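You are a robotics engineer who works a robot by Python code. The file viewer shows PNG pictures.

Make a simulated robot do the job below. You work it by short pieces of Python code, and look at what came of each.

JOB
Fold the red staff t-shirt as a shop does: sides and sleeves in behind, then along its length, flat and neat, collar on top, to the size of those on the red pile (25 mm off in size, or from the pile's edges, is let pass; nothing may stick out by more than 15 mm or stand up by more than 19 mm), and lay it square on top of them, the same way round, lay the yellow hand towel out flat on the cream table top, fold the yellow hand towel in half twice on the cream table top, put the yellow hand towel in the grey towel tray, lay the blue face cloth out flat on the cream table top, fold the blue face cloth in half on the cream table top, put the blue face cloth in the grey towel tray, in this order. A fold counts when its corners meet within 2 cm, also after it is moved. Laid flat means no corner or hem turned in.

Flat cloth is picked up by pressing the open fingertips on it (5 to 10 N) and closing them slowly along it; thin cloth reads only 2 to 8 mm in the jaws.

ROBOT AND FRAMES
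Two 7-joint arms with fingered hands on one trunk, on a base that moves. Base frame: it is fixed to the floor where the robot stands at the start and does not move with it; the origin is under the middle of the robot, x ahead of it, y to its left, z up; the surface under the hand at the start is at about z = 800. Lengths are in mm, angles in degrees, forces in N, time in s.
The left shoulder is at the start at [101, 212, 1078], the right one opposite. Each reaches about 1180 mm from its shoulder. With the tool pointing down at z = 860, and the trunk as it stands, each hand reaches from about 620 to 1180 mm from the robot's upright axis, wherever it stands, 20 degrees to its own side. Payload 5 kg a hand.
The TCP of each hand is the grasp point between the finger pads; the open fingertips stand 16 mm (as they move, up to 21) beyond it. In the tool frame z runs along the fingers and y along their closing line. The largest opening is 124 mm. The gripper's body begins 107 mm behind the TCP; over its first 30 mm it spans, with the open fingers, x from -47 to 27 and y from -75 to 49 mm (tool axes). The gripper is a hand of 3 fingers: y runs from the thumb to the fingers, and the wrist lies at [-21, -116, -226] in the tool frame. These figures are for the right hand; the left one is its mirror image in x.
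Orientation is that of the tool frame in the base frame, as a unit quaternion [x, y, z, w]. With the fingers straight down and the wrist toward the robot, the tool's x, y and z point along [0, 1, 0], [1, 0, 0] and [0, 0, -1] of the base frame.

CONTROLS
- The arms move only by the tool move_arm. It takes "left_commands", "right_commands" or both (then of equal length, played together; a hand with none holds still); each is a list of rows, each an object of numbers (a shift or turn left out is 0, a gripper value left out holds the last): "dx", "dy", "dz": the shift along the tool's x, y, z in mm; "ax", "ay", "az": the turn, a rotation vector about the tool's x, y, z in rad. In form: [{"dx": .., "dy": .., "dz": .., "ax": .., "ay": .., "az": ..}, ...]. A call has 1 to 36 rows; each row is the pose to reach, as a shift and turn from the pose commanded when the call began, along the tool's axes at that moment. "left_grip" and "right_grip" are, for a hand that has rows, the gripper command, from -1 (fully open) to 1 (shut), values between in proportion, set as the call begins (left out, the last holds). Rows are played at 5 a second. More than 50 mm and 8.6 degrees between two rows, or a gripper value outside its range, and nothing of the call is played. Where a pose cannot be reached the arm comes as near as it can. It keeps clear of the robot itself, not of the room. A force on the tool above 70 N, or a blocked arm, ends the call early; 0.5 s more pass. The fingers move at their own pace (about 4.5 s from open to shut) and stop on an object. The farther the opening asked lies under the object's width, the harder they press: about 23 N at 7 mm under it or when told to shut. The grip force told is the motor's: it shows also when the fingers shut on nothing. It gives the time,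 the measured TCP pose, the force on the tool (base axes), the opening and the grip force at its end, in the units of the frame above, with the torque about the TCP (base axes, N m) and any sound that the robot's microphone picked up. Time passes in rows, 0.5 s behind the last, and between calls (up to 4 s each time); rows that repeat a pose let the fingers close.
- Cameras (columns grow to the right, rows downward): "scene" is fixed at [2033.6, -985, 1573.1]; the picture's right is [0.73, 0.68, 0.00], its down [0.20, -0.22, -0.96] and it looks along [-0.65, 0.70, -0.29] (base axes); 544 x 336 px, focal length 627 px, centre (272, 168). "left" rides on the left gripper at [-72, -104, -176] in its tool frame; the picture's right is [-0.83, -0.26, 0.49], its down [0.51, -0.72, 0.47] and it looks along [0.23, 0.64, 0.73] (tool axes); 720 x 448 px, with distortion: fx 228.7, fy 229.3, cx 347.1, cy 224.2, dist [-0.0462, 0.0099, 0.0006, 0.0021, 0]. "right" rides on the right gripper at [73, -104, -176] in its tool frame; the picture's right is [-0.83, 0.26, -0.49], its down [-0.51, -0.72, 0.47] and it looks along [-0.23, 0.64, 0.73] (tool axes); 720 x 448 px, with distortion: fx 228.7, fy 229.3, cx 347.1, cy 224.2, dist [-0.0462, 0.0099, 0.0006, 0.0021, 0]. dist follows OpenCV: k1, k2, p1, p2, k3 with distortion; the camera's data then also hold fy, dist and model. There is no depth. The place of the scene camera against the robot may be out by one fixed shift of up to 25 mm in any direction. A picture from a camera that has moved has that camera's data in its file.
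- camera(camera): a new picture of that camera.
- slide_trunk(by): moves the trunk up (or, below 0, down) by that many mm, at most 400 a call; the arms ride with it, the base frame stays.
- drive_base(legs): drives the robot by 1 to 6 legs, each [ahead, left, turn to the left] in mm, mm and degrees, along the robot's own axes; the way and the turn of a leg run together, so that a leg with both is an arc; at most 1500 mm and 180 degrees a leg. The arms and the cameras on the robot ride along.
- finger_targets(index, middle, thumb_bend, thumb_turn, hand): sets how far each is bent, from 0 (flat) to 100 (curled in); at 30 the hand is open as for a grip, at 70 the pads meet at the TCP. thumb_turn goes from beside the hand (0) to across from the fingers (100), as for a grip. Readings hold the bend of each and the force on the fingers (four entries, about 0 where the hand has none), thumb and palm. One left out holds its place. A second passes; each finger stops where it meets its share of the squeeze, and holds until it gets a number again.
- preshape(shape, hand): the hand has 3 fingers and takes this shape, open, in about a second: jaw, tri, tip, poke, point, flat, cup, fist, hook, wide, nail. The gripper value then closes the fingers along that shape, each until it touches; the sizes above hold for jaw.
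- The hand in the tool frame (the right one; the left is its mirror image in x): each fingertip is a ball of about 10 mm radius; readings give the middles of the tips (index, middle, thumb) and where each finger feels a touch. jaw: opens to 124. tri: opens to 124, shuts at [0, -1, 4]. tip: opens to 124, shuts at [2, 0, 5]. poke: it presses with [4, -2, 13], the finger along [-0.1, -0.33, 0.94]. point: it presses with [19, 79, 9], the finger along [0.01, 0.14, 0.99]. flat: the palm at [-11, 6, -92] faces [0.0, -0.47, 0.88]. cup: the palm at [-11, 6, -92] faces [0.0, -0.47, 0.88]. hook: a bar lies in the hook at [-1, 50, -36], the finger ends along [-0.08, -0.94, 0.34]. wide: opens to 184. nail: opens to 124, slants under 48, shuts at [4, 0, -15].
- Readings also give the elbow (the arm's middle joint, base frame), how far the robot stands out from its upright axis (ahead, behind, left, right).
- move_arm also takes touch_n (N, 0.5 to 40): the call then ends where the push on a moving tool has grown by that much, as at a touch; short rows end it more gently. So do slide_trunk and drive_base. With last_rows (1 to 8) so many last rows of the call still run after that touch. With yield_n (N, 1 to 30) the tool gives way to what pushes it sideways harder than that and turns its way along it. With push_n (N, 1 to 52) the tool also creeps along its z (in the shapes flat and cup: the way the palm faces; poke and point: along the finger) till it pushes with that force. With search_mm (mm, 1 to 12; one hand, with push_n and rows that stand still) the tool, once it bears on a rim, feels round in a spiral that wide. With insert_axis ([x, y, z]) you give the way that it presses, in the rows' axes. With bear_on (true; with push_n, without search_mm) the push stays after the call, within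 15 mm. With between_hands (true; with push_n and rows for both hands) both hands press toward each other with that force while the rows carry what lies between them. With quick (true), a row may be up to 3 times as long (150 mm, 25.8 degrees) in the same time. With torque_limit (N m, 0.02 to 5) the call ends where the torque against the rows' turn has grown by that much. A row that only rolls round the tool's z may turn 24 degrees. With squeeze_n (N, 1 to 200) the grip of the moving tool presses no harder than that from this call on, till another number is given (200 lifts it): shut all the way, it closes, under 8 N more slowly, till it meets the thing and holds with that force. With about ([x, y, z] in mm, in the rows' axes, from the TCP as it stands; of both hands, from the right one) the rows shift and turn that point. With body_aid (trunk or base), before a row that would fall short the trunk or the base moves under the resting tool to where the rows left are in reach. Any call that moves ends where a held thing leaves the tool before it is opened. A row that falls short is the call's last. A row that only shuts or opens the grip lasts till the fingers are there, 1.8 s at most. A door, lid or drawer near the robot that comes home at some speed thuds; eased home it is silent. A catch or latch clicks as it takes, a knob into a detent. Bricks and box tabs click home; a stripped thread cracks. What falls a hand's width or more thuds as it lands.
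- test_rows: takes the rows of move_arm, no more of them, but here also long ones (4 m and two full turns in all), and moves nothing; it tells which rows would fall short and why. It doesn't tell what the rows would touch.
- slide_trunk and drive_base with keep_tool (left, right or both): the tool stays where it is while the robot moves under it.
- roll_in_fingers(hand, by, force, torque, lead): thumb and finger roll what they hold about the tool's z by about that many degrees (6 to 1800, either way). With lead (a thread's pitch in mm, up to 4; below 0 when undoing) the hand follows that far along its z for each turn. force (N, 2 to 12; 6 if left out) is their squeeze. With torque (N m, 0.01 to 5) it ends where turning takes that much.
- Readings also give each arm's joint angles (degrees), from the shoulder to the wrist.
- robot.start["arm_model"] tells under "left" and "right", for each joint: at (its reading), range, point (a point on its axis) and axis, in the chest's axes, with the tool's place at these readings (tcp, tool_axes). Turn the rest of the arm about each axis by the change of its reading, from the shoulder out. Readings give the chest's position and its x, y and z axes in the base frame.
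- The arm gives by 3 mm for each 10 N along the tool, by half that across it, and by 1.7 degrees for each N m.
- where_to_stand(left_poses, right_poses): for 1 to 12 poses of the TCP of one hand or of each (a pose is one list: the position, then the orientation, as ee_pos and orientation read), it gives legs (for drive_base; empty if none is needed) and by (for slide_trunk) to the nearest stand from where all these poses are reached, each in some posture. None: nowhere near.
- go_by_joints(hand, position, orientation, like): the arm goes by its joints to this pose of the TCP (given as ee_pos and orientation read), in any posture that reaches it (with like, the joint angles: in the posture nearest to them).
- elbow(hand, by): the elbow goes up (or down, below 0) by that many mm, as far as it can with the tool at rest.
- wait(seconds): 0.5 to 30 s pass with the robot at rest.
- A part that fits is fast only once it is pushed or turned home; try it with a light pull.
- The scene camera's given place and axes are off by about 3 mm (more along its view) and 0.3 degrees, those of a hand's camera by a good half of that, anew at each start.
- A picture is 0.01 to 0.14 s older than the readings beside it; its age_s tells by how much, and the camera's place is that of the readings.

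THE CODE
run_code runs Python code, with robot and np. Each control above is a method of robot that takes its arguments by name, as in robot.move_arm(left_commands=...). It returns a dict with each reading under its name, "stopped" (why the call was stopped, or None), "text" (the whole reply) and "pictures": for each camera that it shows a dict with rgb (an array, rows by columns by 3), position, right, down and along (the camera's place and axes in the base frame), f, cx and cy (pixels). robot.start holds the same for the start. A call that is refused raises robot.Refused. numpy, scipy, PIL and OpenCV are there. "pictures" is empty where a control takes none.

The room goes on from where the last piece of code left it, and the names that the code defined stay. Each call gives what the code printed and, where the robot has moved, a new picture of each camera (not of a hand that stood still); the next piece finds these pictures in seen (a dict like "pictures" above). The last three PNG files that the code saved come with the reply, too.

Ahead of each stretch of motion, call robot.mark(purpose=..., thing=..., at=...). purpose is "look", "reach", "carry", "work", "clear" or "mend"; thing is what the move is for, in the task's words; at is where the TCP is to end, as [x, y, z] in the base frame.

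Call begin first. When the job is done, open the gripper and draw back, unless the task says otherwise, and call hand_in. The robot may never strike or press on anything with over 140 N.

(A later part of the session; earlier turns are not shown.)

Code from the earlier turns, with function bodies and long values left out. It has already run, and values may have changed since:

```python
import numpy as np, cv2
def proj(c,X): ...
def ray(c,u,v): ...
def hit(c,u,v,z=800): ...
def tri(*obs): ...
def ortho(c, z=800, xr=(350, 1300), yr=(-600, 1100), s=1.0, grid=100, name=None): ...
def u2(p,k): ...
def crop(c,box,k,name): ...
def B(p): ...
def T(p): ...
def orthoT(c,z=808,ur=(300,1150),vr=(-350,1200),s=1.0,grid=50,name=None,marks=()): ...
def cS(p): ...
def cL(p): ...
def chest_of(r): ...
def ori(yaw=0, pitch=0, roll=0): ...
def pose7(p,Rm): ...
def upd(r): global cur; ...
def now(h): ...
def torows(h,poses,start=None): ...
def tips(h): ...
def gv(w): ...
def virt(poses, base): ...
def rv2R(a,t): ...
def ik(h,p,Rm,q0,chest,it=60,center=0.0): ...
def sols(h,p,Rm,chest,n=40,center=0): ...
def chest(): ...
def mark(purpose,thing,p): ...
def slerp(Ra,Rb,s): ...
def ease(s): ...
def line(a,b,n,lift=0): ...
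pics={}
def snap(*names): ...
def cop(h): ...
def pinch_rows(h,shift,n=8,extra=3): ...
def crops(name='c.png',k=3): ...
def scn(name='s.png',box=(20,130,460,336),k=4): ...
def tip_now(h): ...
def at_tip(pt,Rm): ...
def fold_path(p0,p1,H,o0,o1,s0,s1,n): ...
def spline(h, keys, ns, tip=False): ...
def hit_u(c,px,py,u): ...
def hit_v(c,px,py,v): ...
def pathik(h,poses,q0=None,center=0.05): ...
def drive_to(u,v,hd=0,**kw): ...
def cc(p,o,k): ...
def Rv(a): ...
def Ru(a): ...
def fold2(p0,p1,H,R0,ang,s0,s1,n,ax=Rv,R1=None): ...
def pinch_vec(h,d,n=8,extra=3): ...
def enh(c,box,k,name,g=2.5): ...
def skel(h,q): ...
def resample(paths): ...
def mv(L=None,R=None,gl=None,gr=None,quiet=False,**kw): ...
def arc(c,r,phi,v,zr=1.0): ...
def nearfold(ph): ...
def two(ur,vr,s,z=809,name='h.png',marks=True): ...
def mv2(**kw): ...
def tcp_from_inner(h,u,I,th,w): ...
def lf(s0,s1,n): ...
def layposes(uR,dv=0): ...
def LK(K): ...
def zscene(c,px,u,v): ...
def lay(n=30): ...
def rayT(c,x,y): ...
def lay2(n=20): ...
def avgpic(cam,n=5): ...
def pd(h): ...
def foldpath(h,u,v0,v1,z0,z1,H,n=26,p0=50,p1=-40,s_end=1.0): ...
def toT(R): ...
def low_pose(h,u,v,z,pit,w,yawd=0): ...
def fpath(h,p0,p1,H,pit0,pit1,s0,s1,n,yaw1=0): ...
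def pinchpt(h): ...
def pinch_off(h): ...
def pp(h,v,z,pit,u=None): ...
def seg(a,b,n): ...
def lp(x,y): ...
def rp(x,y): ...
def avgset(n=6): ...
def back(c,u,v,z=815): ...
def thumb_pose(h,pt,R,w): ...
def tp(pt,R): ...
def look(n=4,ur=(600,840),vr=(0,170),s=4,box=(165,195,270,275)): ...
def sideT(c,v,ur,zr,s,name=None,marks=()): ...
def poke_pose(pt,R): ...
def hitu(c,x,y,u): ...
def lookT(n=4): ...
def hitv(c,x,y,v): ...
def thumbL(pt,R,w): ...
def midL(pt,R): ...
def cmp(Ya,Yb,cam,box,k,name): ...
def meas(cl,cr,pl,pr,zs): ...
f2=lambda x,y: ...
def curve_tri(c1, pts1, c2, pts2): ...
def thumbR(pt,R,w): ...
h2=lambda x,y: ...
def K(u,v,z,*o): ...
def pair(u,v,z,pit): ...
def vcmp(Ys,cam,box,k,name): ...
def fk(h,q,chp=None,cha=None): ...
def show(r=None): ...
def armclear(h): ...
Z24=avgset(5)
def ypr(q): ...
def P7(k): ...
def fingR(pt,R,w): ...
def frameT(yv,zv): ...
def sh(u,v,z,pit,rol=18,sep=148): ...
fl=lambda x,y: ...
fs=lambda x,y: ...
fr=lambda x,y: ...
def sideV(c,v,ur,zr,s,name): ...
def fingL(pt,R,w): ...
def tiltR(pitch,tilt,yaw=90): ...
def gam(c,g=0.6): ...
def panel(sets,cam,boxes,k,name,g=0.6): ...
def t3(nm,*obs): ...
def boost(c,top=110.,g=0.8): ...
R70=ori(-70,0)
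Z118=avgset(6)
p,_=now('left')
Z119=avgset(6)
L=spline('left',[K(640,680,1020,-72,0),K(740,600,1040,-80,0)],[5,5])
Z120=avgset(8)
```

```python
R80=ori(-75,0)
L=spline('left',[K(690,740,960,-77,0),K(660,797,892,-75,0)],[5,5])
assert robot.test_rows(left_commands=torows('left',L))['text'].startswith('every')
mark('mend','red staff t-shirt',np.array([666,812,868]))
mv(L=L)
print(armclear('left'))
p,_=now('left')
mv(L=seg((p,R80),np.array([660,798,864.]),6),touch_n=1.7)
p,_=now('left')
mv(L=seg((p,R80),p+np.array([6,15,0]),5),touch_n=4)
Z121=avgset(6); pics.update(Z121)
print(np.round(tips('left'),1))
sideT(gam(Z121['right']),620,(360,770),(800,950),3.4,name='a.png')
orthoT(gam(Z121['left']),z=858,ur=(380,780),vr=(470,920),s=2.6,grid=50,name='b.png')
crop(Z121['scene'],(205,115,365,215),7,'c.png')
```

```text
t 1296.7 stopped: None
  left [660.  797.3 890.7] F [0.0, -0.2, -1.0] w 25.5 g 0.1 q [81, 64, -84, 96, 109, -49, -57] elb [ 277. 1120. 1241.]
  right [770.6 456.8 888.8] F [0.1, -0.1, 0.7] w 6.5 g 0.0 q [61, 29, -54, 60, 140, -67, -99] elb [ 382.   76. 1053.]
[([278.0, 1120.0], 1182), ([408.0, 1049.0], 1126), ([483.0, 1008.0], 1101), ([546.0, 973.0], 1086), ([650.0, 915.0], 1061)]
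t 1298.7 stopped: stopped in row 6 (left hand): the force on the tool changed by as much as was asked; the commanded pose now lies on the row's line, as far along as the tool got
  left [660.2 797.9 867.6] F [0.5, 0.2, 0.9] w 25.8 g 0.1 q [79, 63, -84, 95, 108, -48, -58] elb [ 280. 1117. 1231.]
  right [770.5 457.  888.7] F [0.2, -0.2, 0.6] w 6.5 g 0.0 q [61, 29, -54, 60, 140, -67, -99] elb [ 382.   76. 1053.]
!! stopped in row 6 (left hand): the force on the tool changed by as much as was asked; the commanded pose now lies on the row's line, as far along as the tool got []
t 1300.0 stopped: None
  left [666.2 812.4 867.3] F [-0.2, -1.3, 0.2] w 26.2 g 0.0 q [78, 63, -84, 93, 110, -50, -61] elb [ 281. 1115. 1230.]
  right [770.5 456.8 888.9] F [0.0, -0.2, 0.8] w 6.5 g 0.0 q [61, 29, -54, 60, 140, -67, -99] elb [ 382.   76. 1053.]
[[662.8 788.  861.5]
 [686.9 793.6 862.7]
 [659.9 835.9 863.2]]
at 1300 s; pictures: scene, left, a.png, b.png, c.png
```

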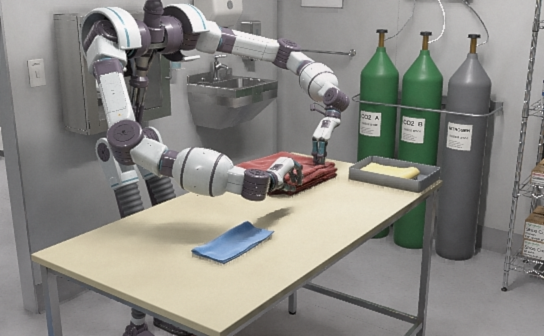

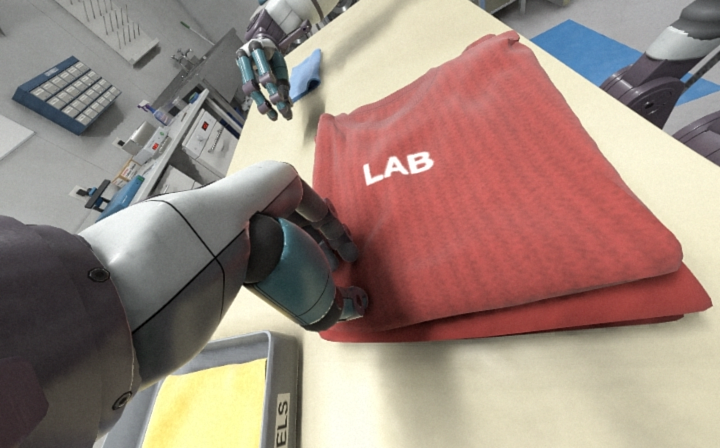

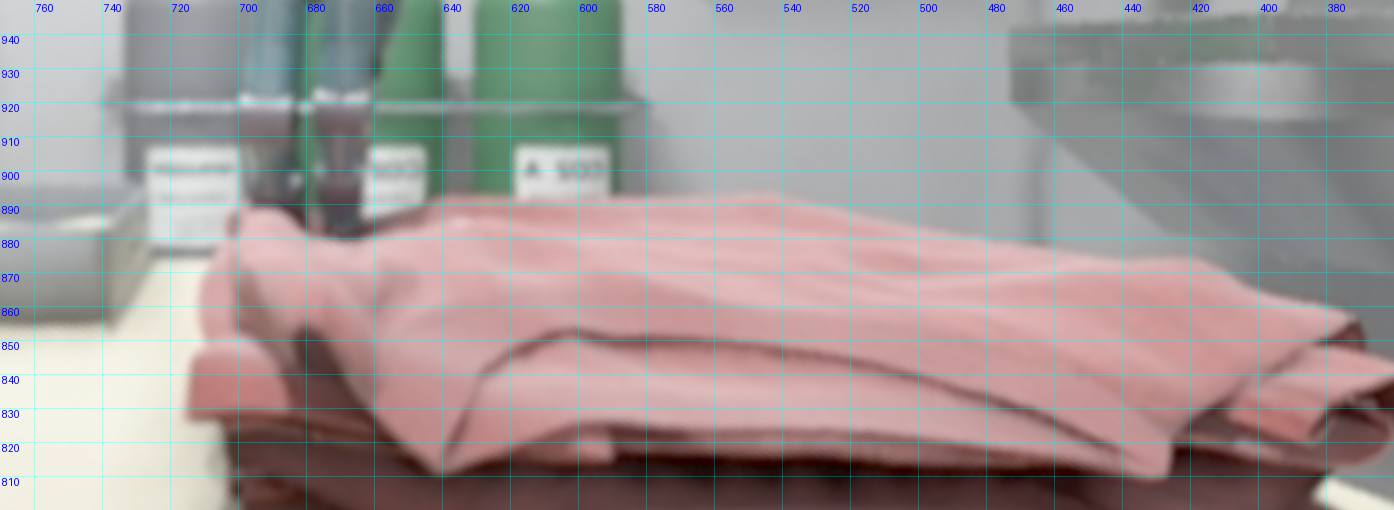

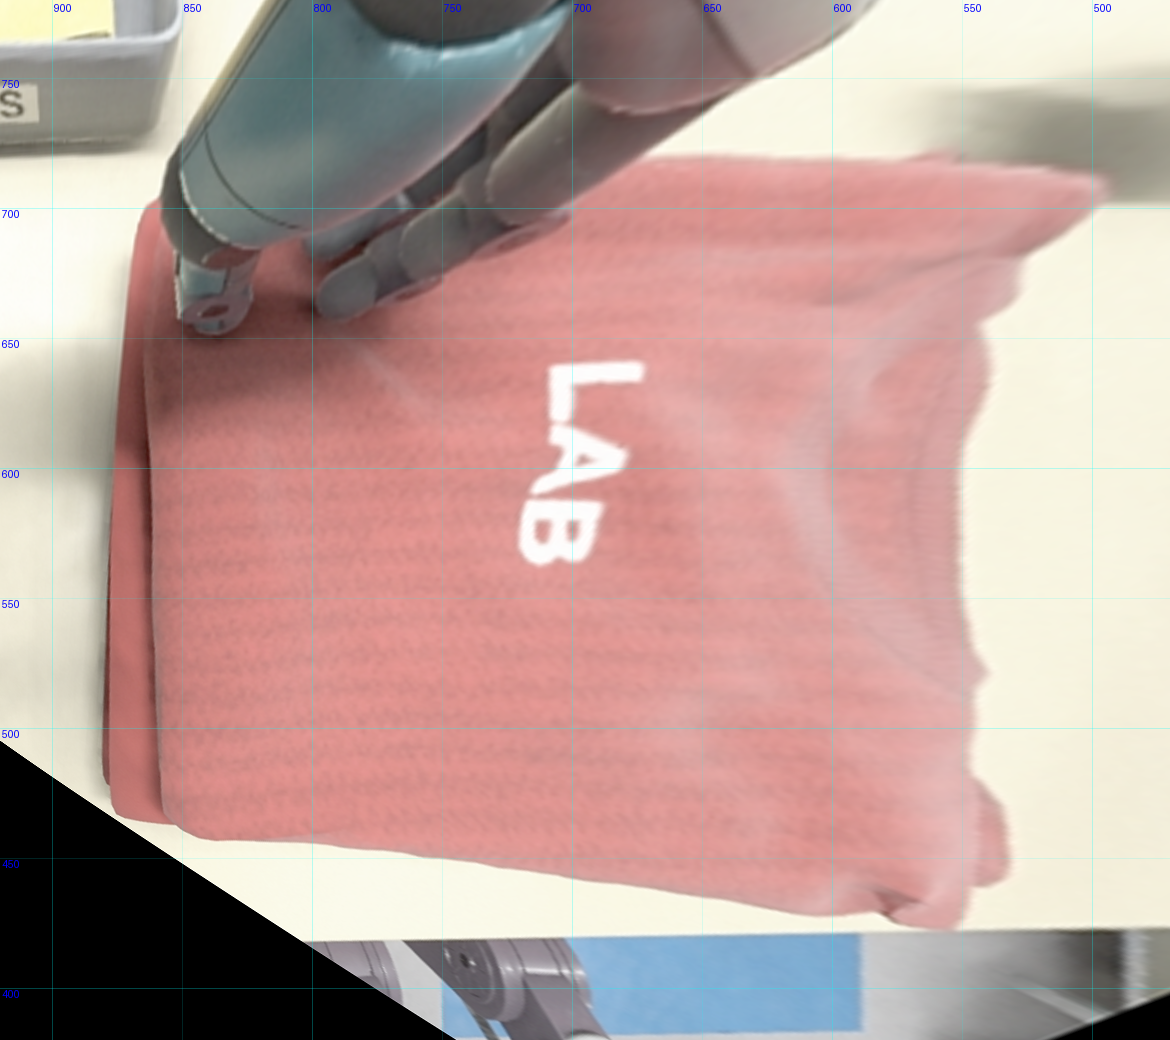

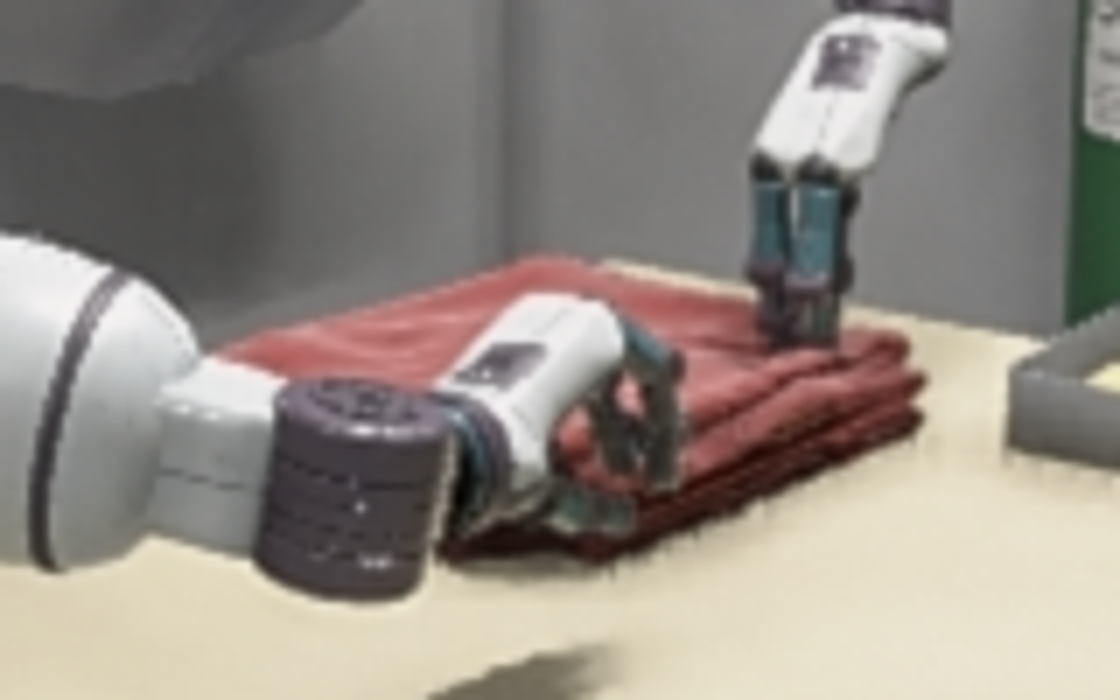

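```python
p,_=now('left')
L=seg((p,R80),p+np.array([0,0,12]),2)+spline('left',[K(667,805,905,-75,0),K(670,700,930,-75,0),K(670,580,912,-75,0)],[2,4,4])[1:]
print([l[0].round(0).tolist() for l in L])
assert robot.test_rows(left_commands=torows('left',L))['text'].startswith('every')
mark('mend','red staff t-shirt',np.array([676,572,868]))
mv(L=L)
print(armclear('left'))
Z122=avgset(6); pics.update(Z122)
print(np.round(tips('left'),1))
sideT(gam(Z122['right']),540,(560,740),(815,915),7,name='a.png')
orthoT(gam(Z122['left']),z=870,ur=(380,780),vr=(470,920),s=2.6,grid=50,name='b.png')
```

```text
[[666.0, 812.0, 873.0], [666.0, 812.0, 879.0], [667.0, 805.0, 905.0], [668.0, 790.0, 914.0], [669.0, 764.0, 922.0], [670.0, 731.0, 928.0], [670.0, 700.0, 930.0], [670.0, 666.0, 927.0], [670.0, 626.0, 921.0], [670.0, 594.0, 915.0], [670.0, 580.0, 912.0]]
t 1302.8 stopped: None
  left [671.3 580.7 911.3] F [0.0, -0.1, -0.8] w 26.4 g 0.0 q [86, 47, -88, 102, 90, -46, -27] elb [ 386. 1034. 1222.]
  right [770.5 456.9 889.1] F [-0.1, -0.3, 0.7] w 6.5 g 0.1 q [61, 29, -54, 60, 140, -67, -99] elb [ 382.   76. 1053.]
[([387.0, 1034.0], 1162), ([483.0, 916.0], 1121), ([538.0, 849.0], 1104), ([585.0, 791.0], 1096), ([662.0, 697.0], 1083)]
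[[668.1 556.3 905.5]
 [692.1 562.1 906.7]
 [664.9 604.2 907.2]]
at 1303 s; pictures: scene, left, a.png, b.png
```

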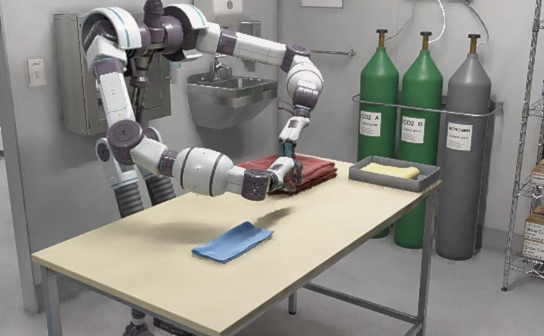

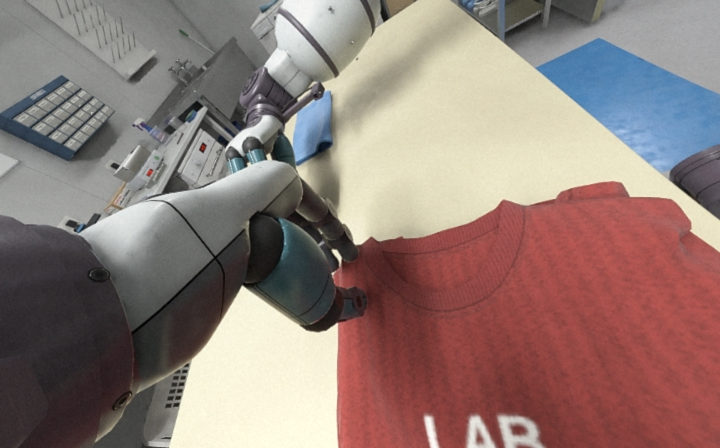

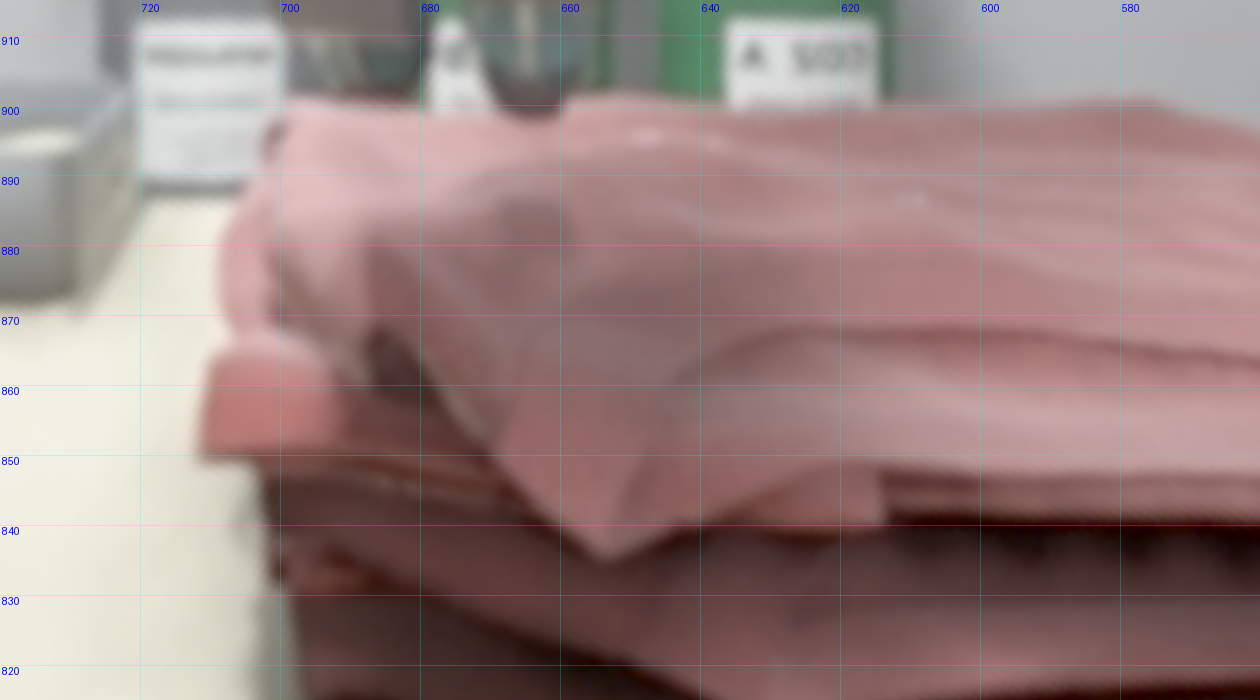

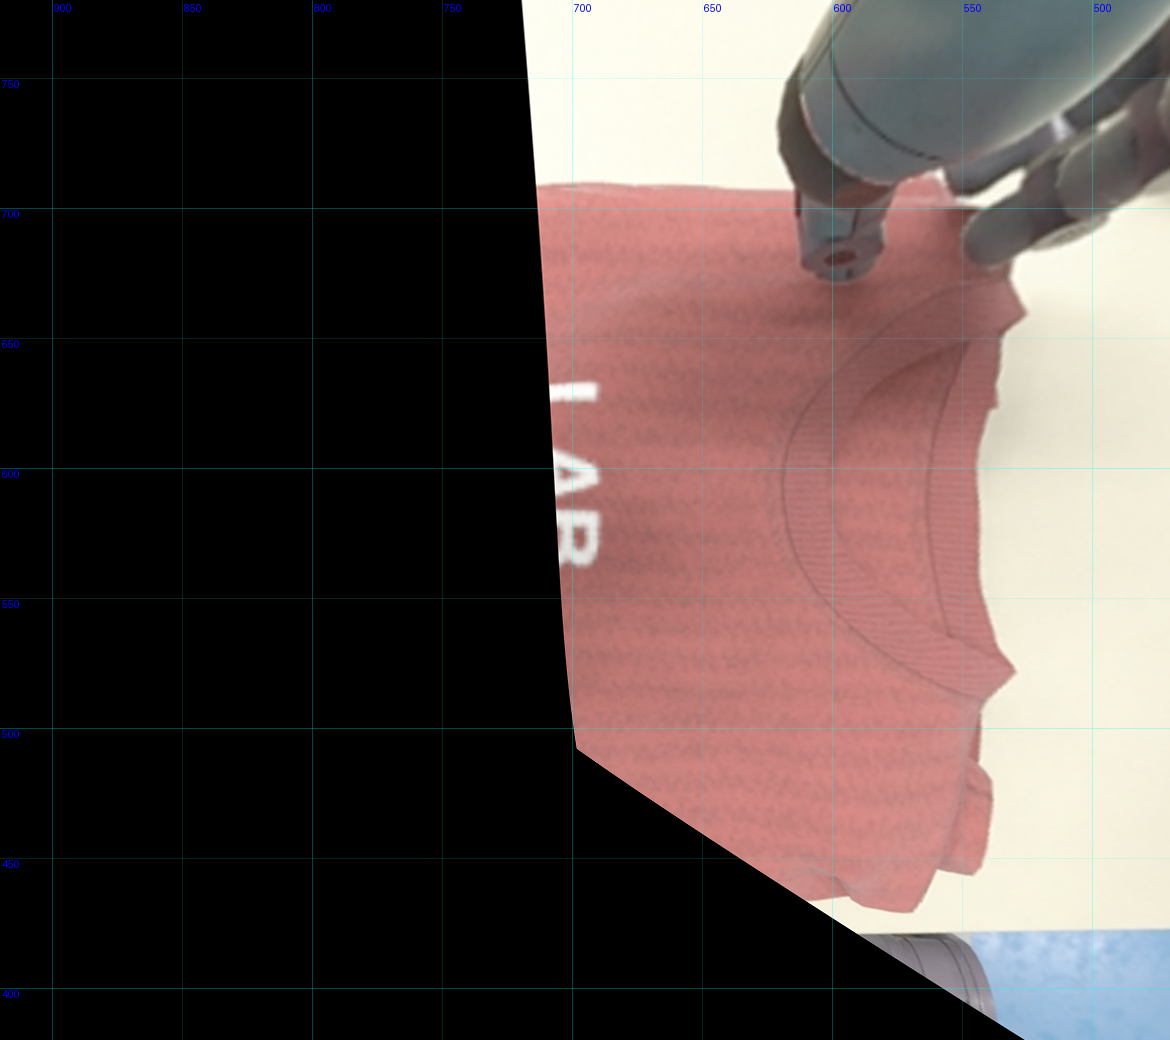

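```python
L=[(np.array([u,v,z]),R80) for u,v,z in [(668,578,903),(667,576,895),(668,575,887),(670,574,880),(672,573,873),(674,572,868),(675,571,864),(675,571,861)]]
mv(L=L,touch_n=2.5)
p,_=now('left')
mv(L=seg((p,R80),p+np.array([3,-4,0]),2),touch_n=5)
Z123=avgset(4)
p,_=now('left')
L=seg((p,R80),p+np.array([0,0,14]),3)+[(p+np.array([2,0,32]),R80),(p+np.array([8,4,60]),R80),(p+np.array([20,10,95]),R80),(p+np.array([36,14,125]),R80),(p+np.array([50,16,145]),R80)]
mark('clear','red staff t-shirt',L[-1][0])
mv(L=L)
Z124=avgset(8); pics.update(Z124)
sideT(gam(Z124['right']),540,(560,740),(815,915),7,name='a.png')
orthoT(gam(Z124['left']),z=860,ur=(380,780),vr=(470,920),s=2.6,grid=50,name='b.png')
sideT(gam(Z124['right']),560,(390,770),(800,950),3.6,name='c.png')
```

```text
t 1305.5 stopped: stopped in row 8 (left hand): the force on the tool changed by as much as was asked; the commanded pose now lies on the row's line, as far along as the tool got
  left [674.3 571.1 868.3] F [-0.5, 0.1, 1.1] w 25.1 g 0.2 q [82, 45, -88, 99, 88, -44, -29] elb [ 389. 1021. 1198.]
  right [770.4 456.9 888.8] F [0.1, -0.1, 0.6] w 6.5 g 0.0 q [61, 29, -54, 60, 140, -67, -99] elb [ 382.   76. 1053.]
!! stopped in row 8 (left hand): the force on the tool changed by as much as was asked; the commanded pose now lies on the row's line, as far along as the tool got []
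t 1306.3 stopped: None
  left [677.7 567.  867.6] F [-1.3, 0.5, 1.3] w 25.8 g 0.0 q [82, 44, -88, 98, 88, -44, -28] elb [ 394. 1015. 1197.]
  right [770.4 456.8 888.9] F [0.0, -0.1, 0.8] w 6.5 g 0.1 q [61, 29, -54, 60, 140, -67, -99] elb [ 382.   76. 1053.]
t 1308.5 stopped: None
  left [ 728.1  582.6 1012.1] F [0.1, -0.1, -1.1] w 24.9 g 0.0 q [91, 45, -83, 96, 98, -55, -30] elb [ 411. 1019. 1256.]
  right [770.4 456.8 888.3] F [-0.1, -0.3, 0.6] w 6.5 g 0.1 q [61, 29, -54, 60, 140, -67, -99] elb [ 382.   76. 1053.]
at 1308 s; pictures: scene, left, a.png, b.png, c.png
```

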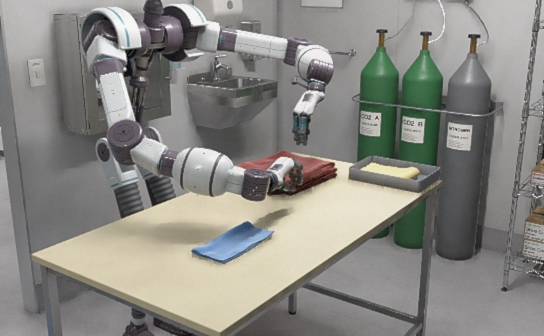

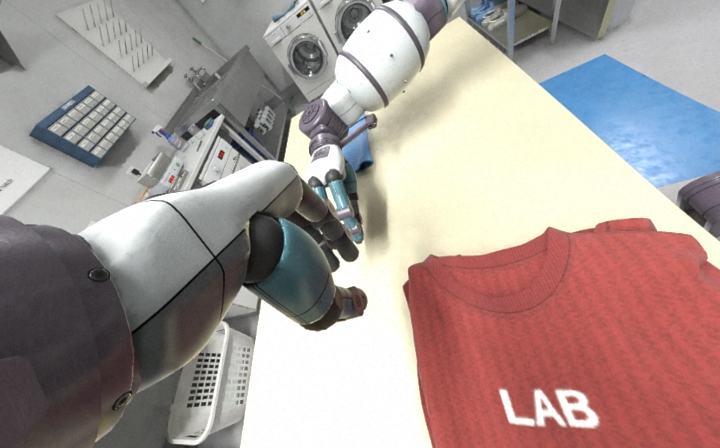

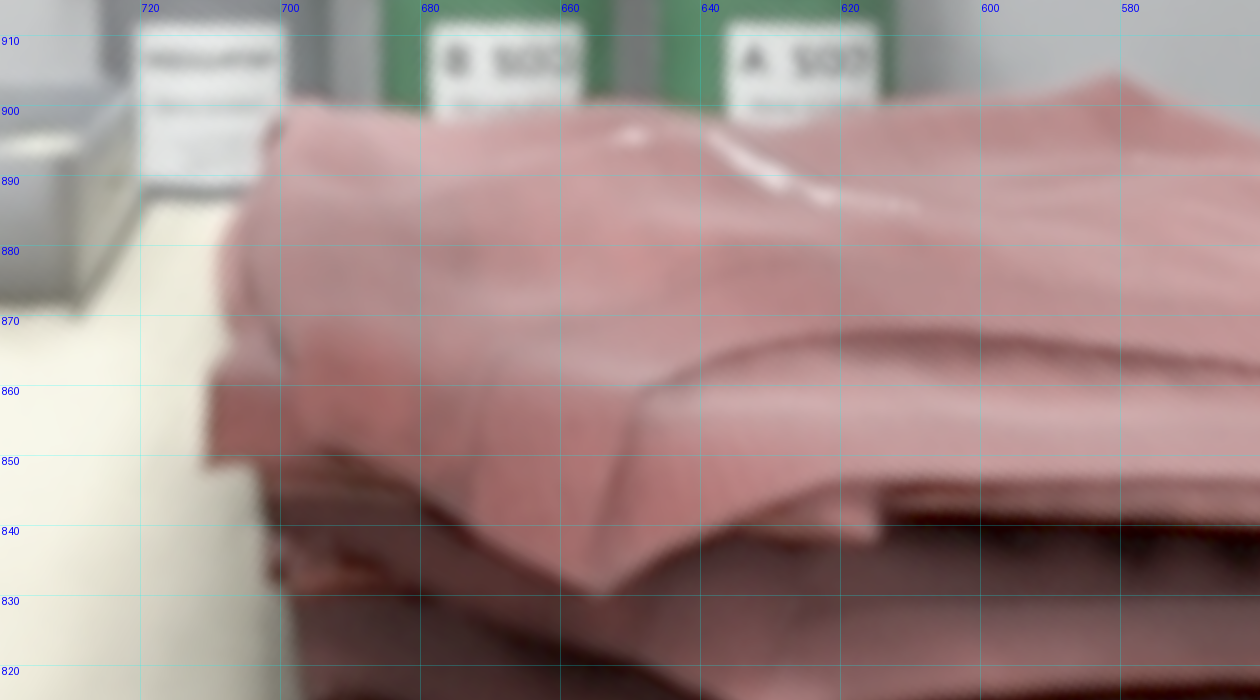

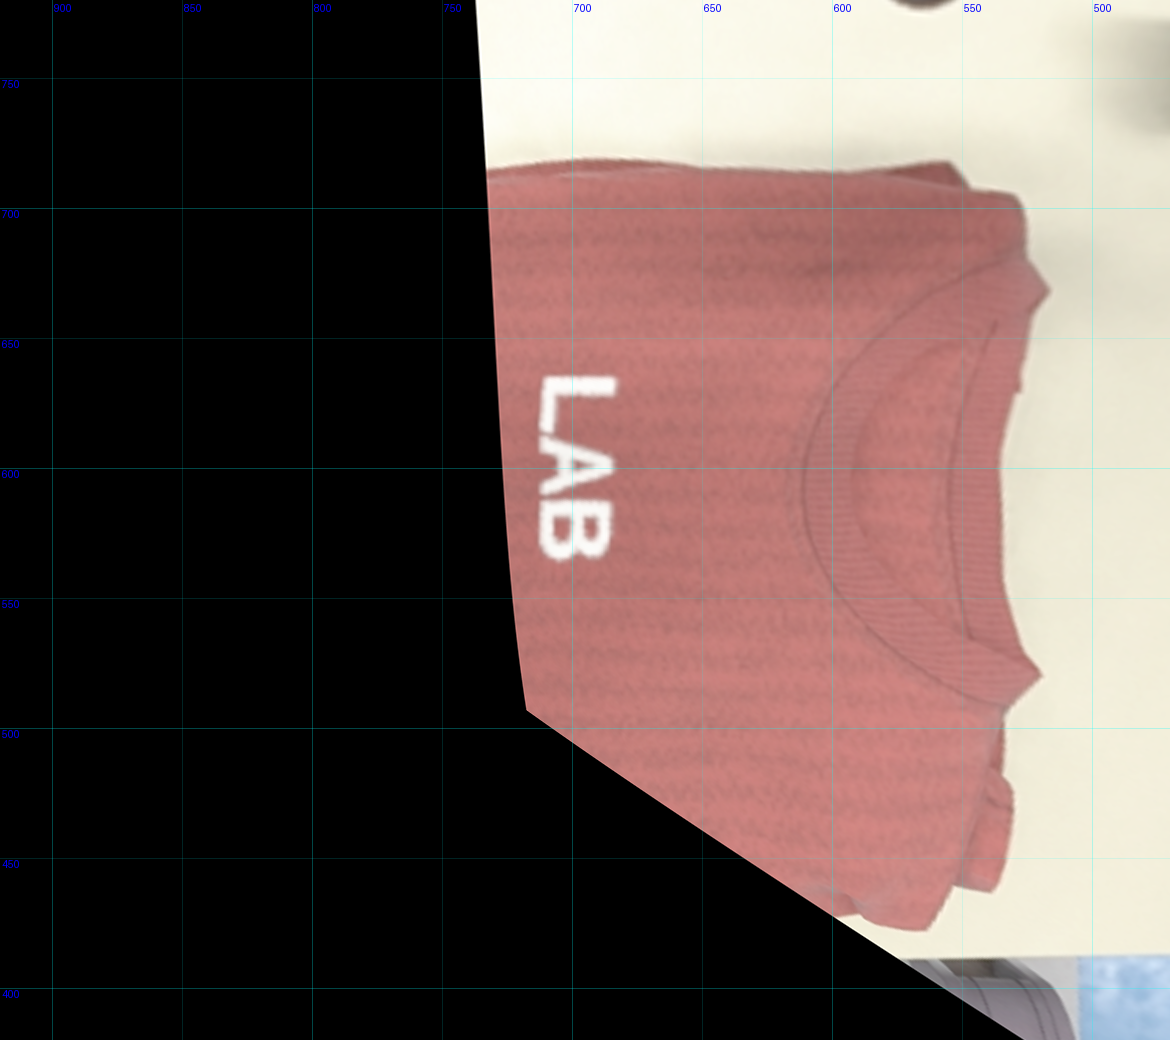

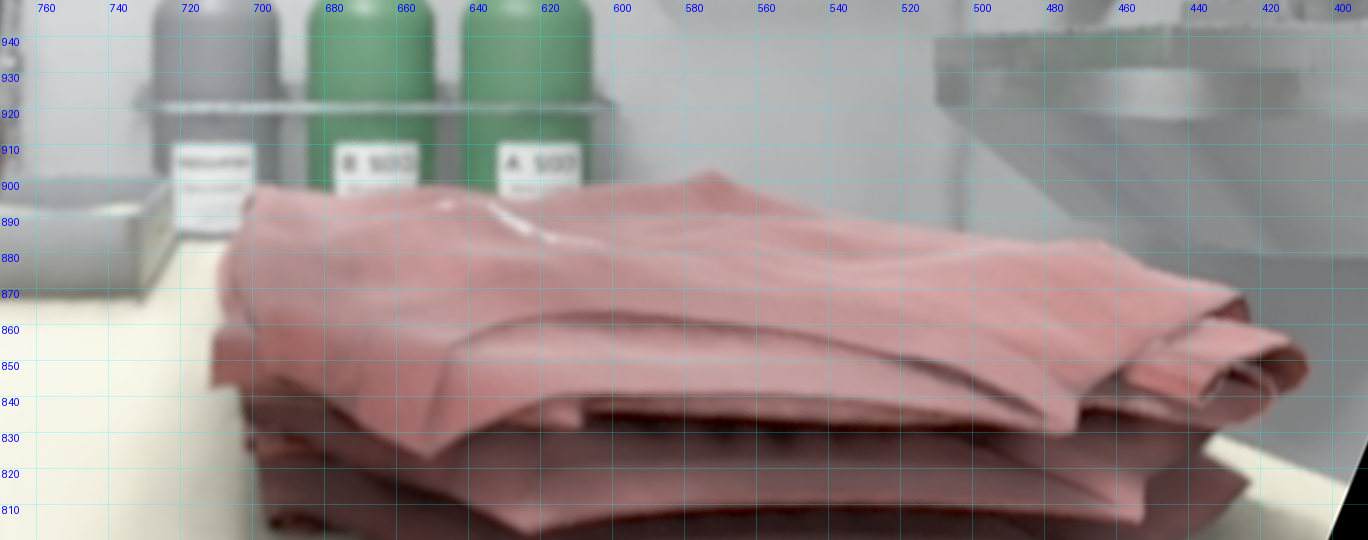

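```python
pr,Rr=now('right')
Rrest=tiltR(30,0,yaw=70)
Rr_rows=spline('right',[(pr+np.array([-5,-30,50]),Rr),(np.array([700,220,975.]),tiltR(40,0,yaw=82)),(np.array([620,-60,980.]),Rrest)],[3,6,9])
print(robot.test_rows(right_commands=torows('right',Rr_rows))['text'][:200])
for nm,P in [('pinch',[K(812,180,900,-90,1),K(812,180,815,-90,1)]),('lift',[K(812,180,1060,-90,1)]),
             ('far',[K(900,600,1100,-45,15),K(1050,930,1060,0,30)]),('far2',[K(900,600,1100,-45,15),K(1085,930,1060,0,35)]),
             ('end',[K(900,600,1100,-45,15),K(1030,930,1030,0,35),K(900,930,920,0,35),K(830,930,860,0,35)])]:
    print(nm,robot.test_rows(left_commands=torows('left',P))['text'][:260].replace('\n',' | '))
orthoT(gam(Z124['scene'],0.8),z=808,ur=(650,950),vr=(-100,300),s=2.5,grid=50,name='a.png')
```

```text
every row is in reach
right fingertips at the last pose, as now bent (base frame): [[617.0, 34.0, 983.0], [641.0, 28.0, 983.0], [620.0, 9.0, 971.0]]
pinch left hand would fall short: row 1, 2 (row 1: the arm would meet the other arm; short by 172.0 mm and 6.0 degrees; the last pose is in reach with the trunk moved by -150.0 mm; with body_aid the robot looks for a place from which the rows are in reach) | left fing
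lift every row is in reach | left fingertips at the last pose, as now bent (base frame): [[777.0, 258.0, 1055.0], [801.0, 260.0, 1055.0], [780.0, 305.0, 1056.0]]
far every row is in reach | left fingertips at the last pose, as now bent (base frame): [[947.0, 1049.0, 1069.0], [945.0, 1073.0, 1069.0], [906.0, 1053.0, 1047.0]]
far2 every row is in reach | left fingertips at the last pose, as now bent (base frame): [[981.0, 1053.0, 1071.0], [979.0, 1077.0, 1071.0], [942.0, 1057.0, 1045.0]]
end every row is in reach | left fingertips at the last pose, as now bent (base frame): [[729.0, 1021.0, 870.0], [727.0, 1045.0, 870.0], [690.0, 1025.0, 844.0]]
at 1308 s; pictures: scene, a.png
```

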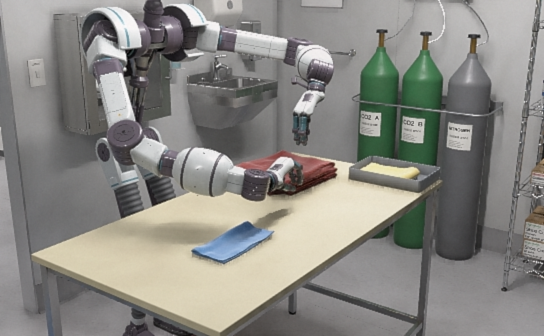

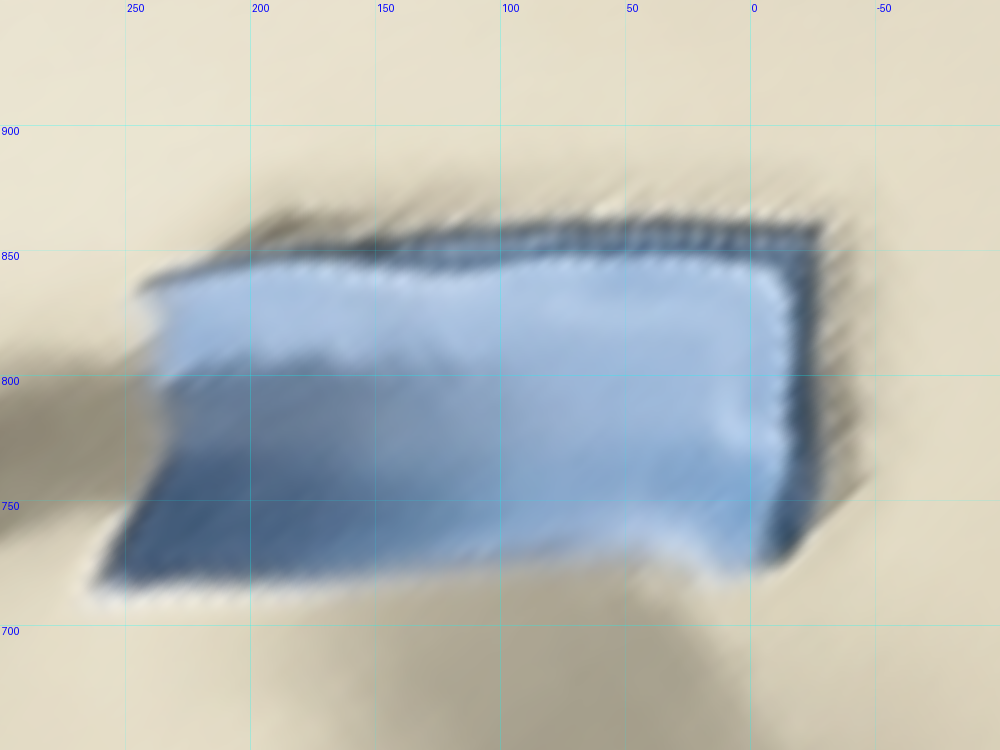

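```python
Rr_rows=spline('right',[(pr+np.array([-5,-30,50]),Rr),(np.array([700,200,975.]),tiltR(40,0,yaw=82)),(np.array([600,-110,980.]),Rrest)],[3,6,10])
L=spline('left',[K(745,560,1030,-77,0),K(795,390,1020,-85,0),K(815,190,915,-90,1)],[5,7,9])
Rr_rows=Rr_rows+[Rr_rows[-1]]*(len(L)-len(Rr_rows))
t=robot.test_rows(left_commands=torows('left',L),right_commands=torows('right',Rr_rows))['text']; print(t[:300])
if t.startswith('every'):
    mark('reach','blue face cloth',np.array([812,180,820]))
    mv(L=L,R=Rr_rows,gl=gv(58),gr=gv(60))
    print(armclear('left')); print(armclear('right'))
    Z125=avgset(8); pics.update(Z125)
    orthoT(gam(Z125['left'],0.8),z=810,ur=(650,950),vr=(-100,300),s=3,grid=50,name='a.png')
    orthoT(gam(Z125['right'],0.8),z=810,ur=(650,950),vr=(-100,300),s=3,grid=50,name='b.png')
```

```text
every row is in reach
left fingertips at the last pose, as now bent (base frame): [[779.0, 268.0, 910.0], [803.0, 270.0, 910.0], [782.0, 315.0, 911.0]]
right fingertips at the last pose, as now bent (base frame): [[603.0, -18.0, 983.0], [627.0, -24.0, 983.0], [607.0, -44.0, 971.0]]
t 1313.4 stopped: None
  left [815.4 191.3 915.3] F [0.1, -0.1, -0.9] w 53.6 g 0.0 q [88, -9, -82, 37, 102, -57, -55] elb [ 506.  597. 1207.]
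  right [ 599.5 -109.3  980.7] F [0.1, -0.5, 0.7] w 58.0 g 0.1 q [44, 78, -42, 68, 154, -78, -102] elb [ 144. -180. 1241.]
[([506.0, 598.0], 1147), ([621.0, 498.0], 1111), ([688.0, 440.0], 1097), ([744.0, 392.0], 1093), ([836.0, 311.0], 1084)]
[([143.0, -179.0], 1182), ([284.0, -227.0], 1127), ([365.0, -255.0], 1102), ([433.0, -278.0], 1088), ([546.0, -317.0], 1064)]
at 1313 s; pictures: scene, right, left, a.png, b.png
```

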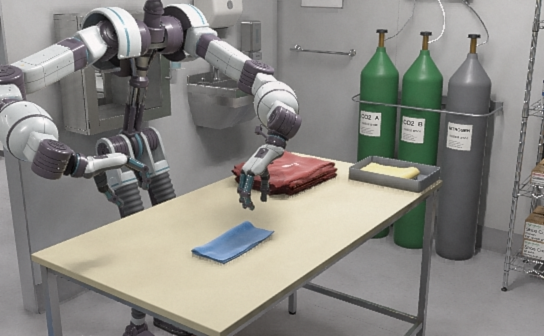

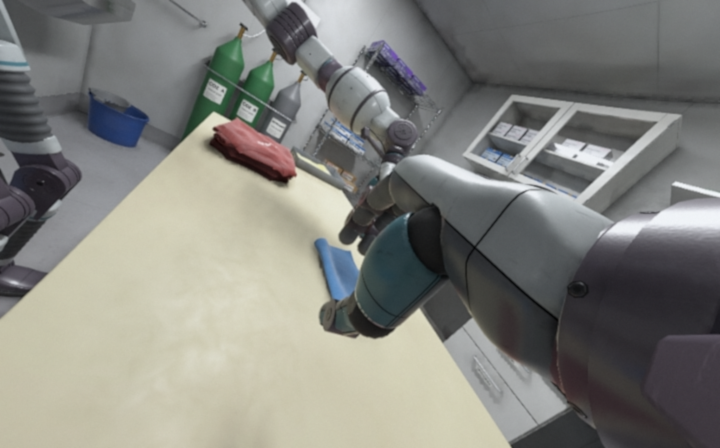

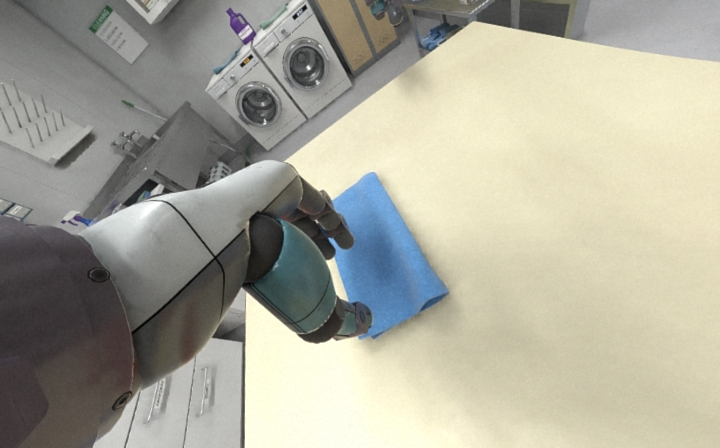

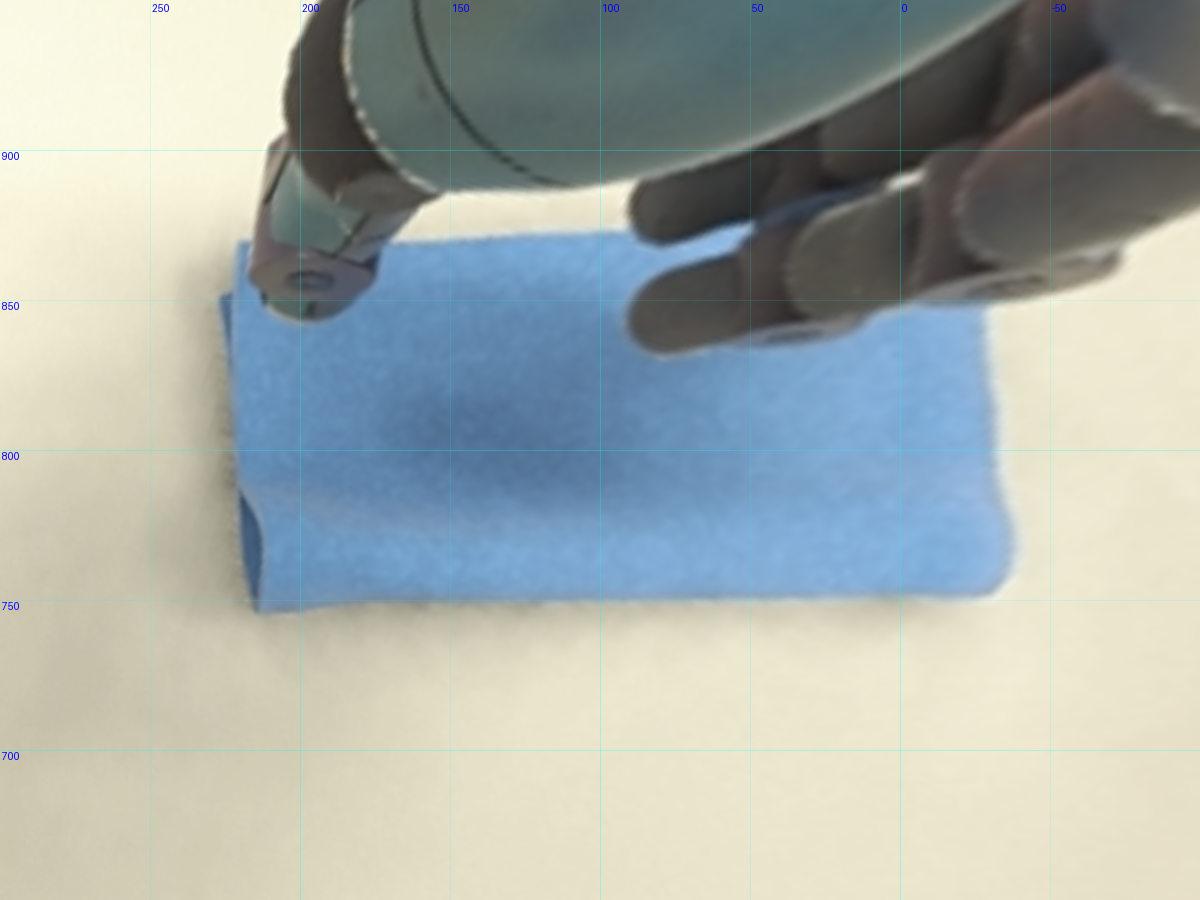

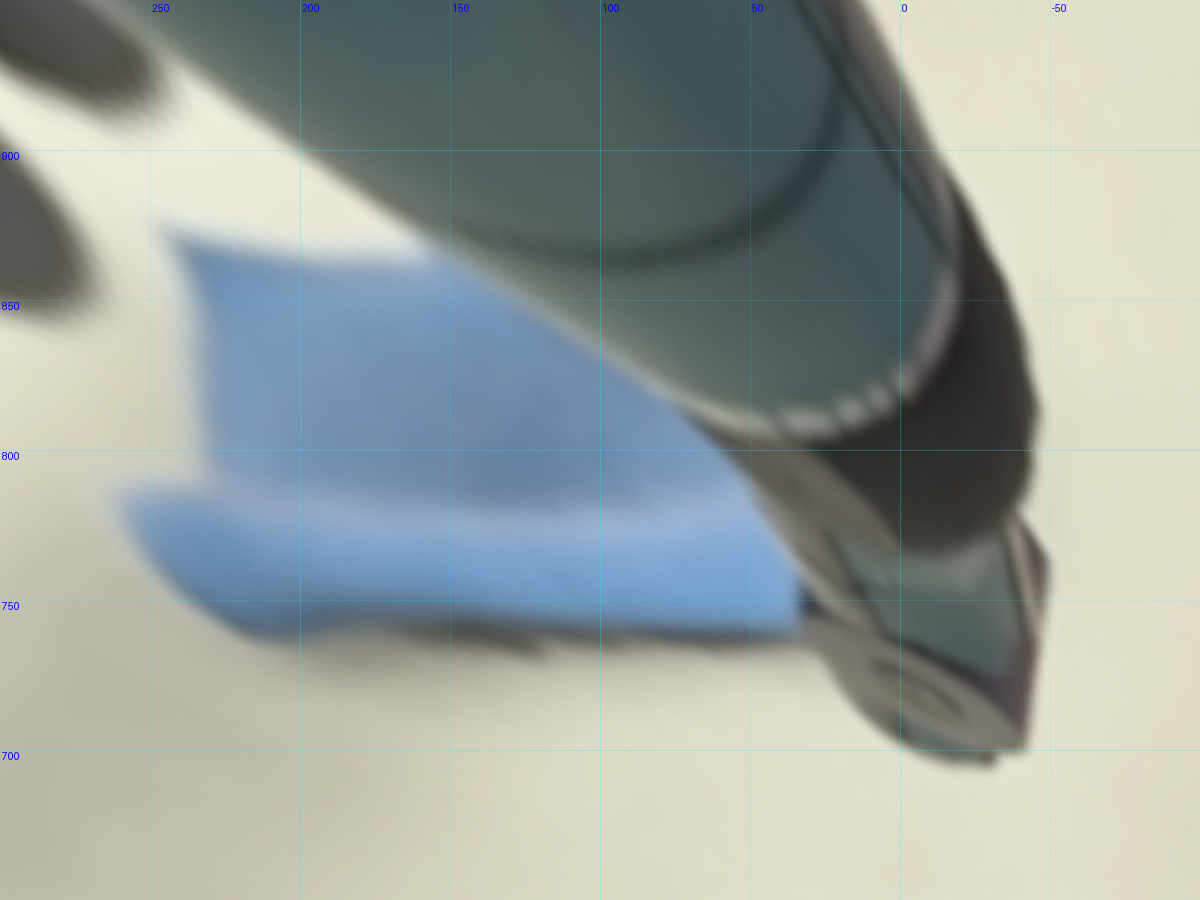

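```python
crop(gam(Z125['left'],0.8),(330,290,410,350),14,'a.png')
crop(Z125['scene'],(185,215,285,270),12,'b.png')
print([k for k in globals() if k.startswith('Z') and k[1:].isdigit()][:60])
for k in ['Z22','Z23','Z24']:
    if k in globals():
        Z=globals()[k]; print(k,[ (c,T(np.array(Z[c]['position'])).round(0).tolist()) for c in Z])
orthoT(gam(Z24['left'],0.8),z=810,ur=(650,950),vr=(-100,300),s=3,grid=50,name='c.png')
```

```text
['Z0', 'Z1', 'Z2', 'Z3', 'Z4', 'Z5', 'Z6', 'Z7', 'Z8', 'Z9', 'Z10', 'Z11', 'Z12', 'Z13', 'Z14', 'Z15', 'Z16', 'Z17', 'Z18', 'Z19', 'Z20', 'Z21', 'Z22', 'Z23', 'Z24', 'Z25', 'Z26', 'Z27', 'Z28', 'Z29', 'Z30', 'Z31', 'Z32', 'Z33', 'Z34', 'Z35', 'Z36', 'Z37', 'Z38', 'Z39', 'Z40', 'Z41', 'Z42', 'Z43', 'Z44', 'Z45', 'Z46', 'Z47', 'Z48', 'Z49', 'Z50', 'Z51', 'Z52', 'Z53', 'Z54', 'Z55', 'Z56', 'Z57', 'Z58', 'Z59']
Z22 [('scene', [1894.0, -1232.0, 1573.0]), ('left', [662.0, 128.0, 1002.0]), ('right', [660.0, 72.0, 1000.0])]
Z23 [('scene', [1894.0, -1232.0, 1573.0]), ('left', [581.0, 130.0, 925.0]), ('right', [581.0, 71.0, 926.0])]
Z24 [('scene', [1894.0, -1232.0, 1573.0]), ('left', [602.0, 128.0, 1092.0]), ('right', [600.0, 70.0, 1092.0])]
at 1313 s; pictures: a.png, b.png, c.png
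```

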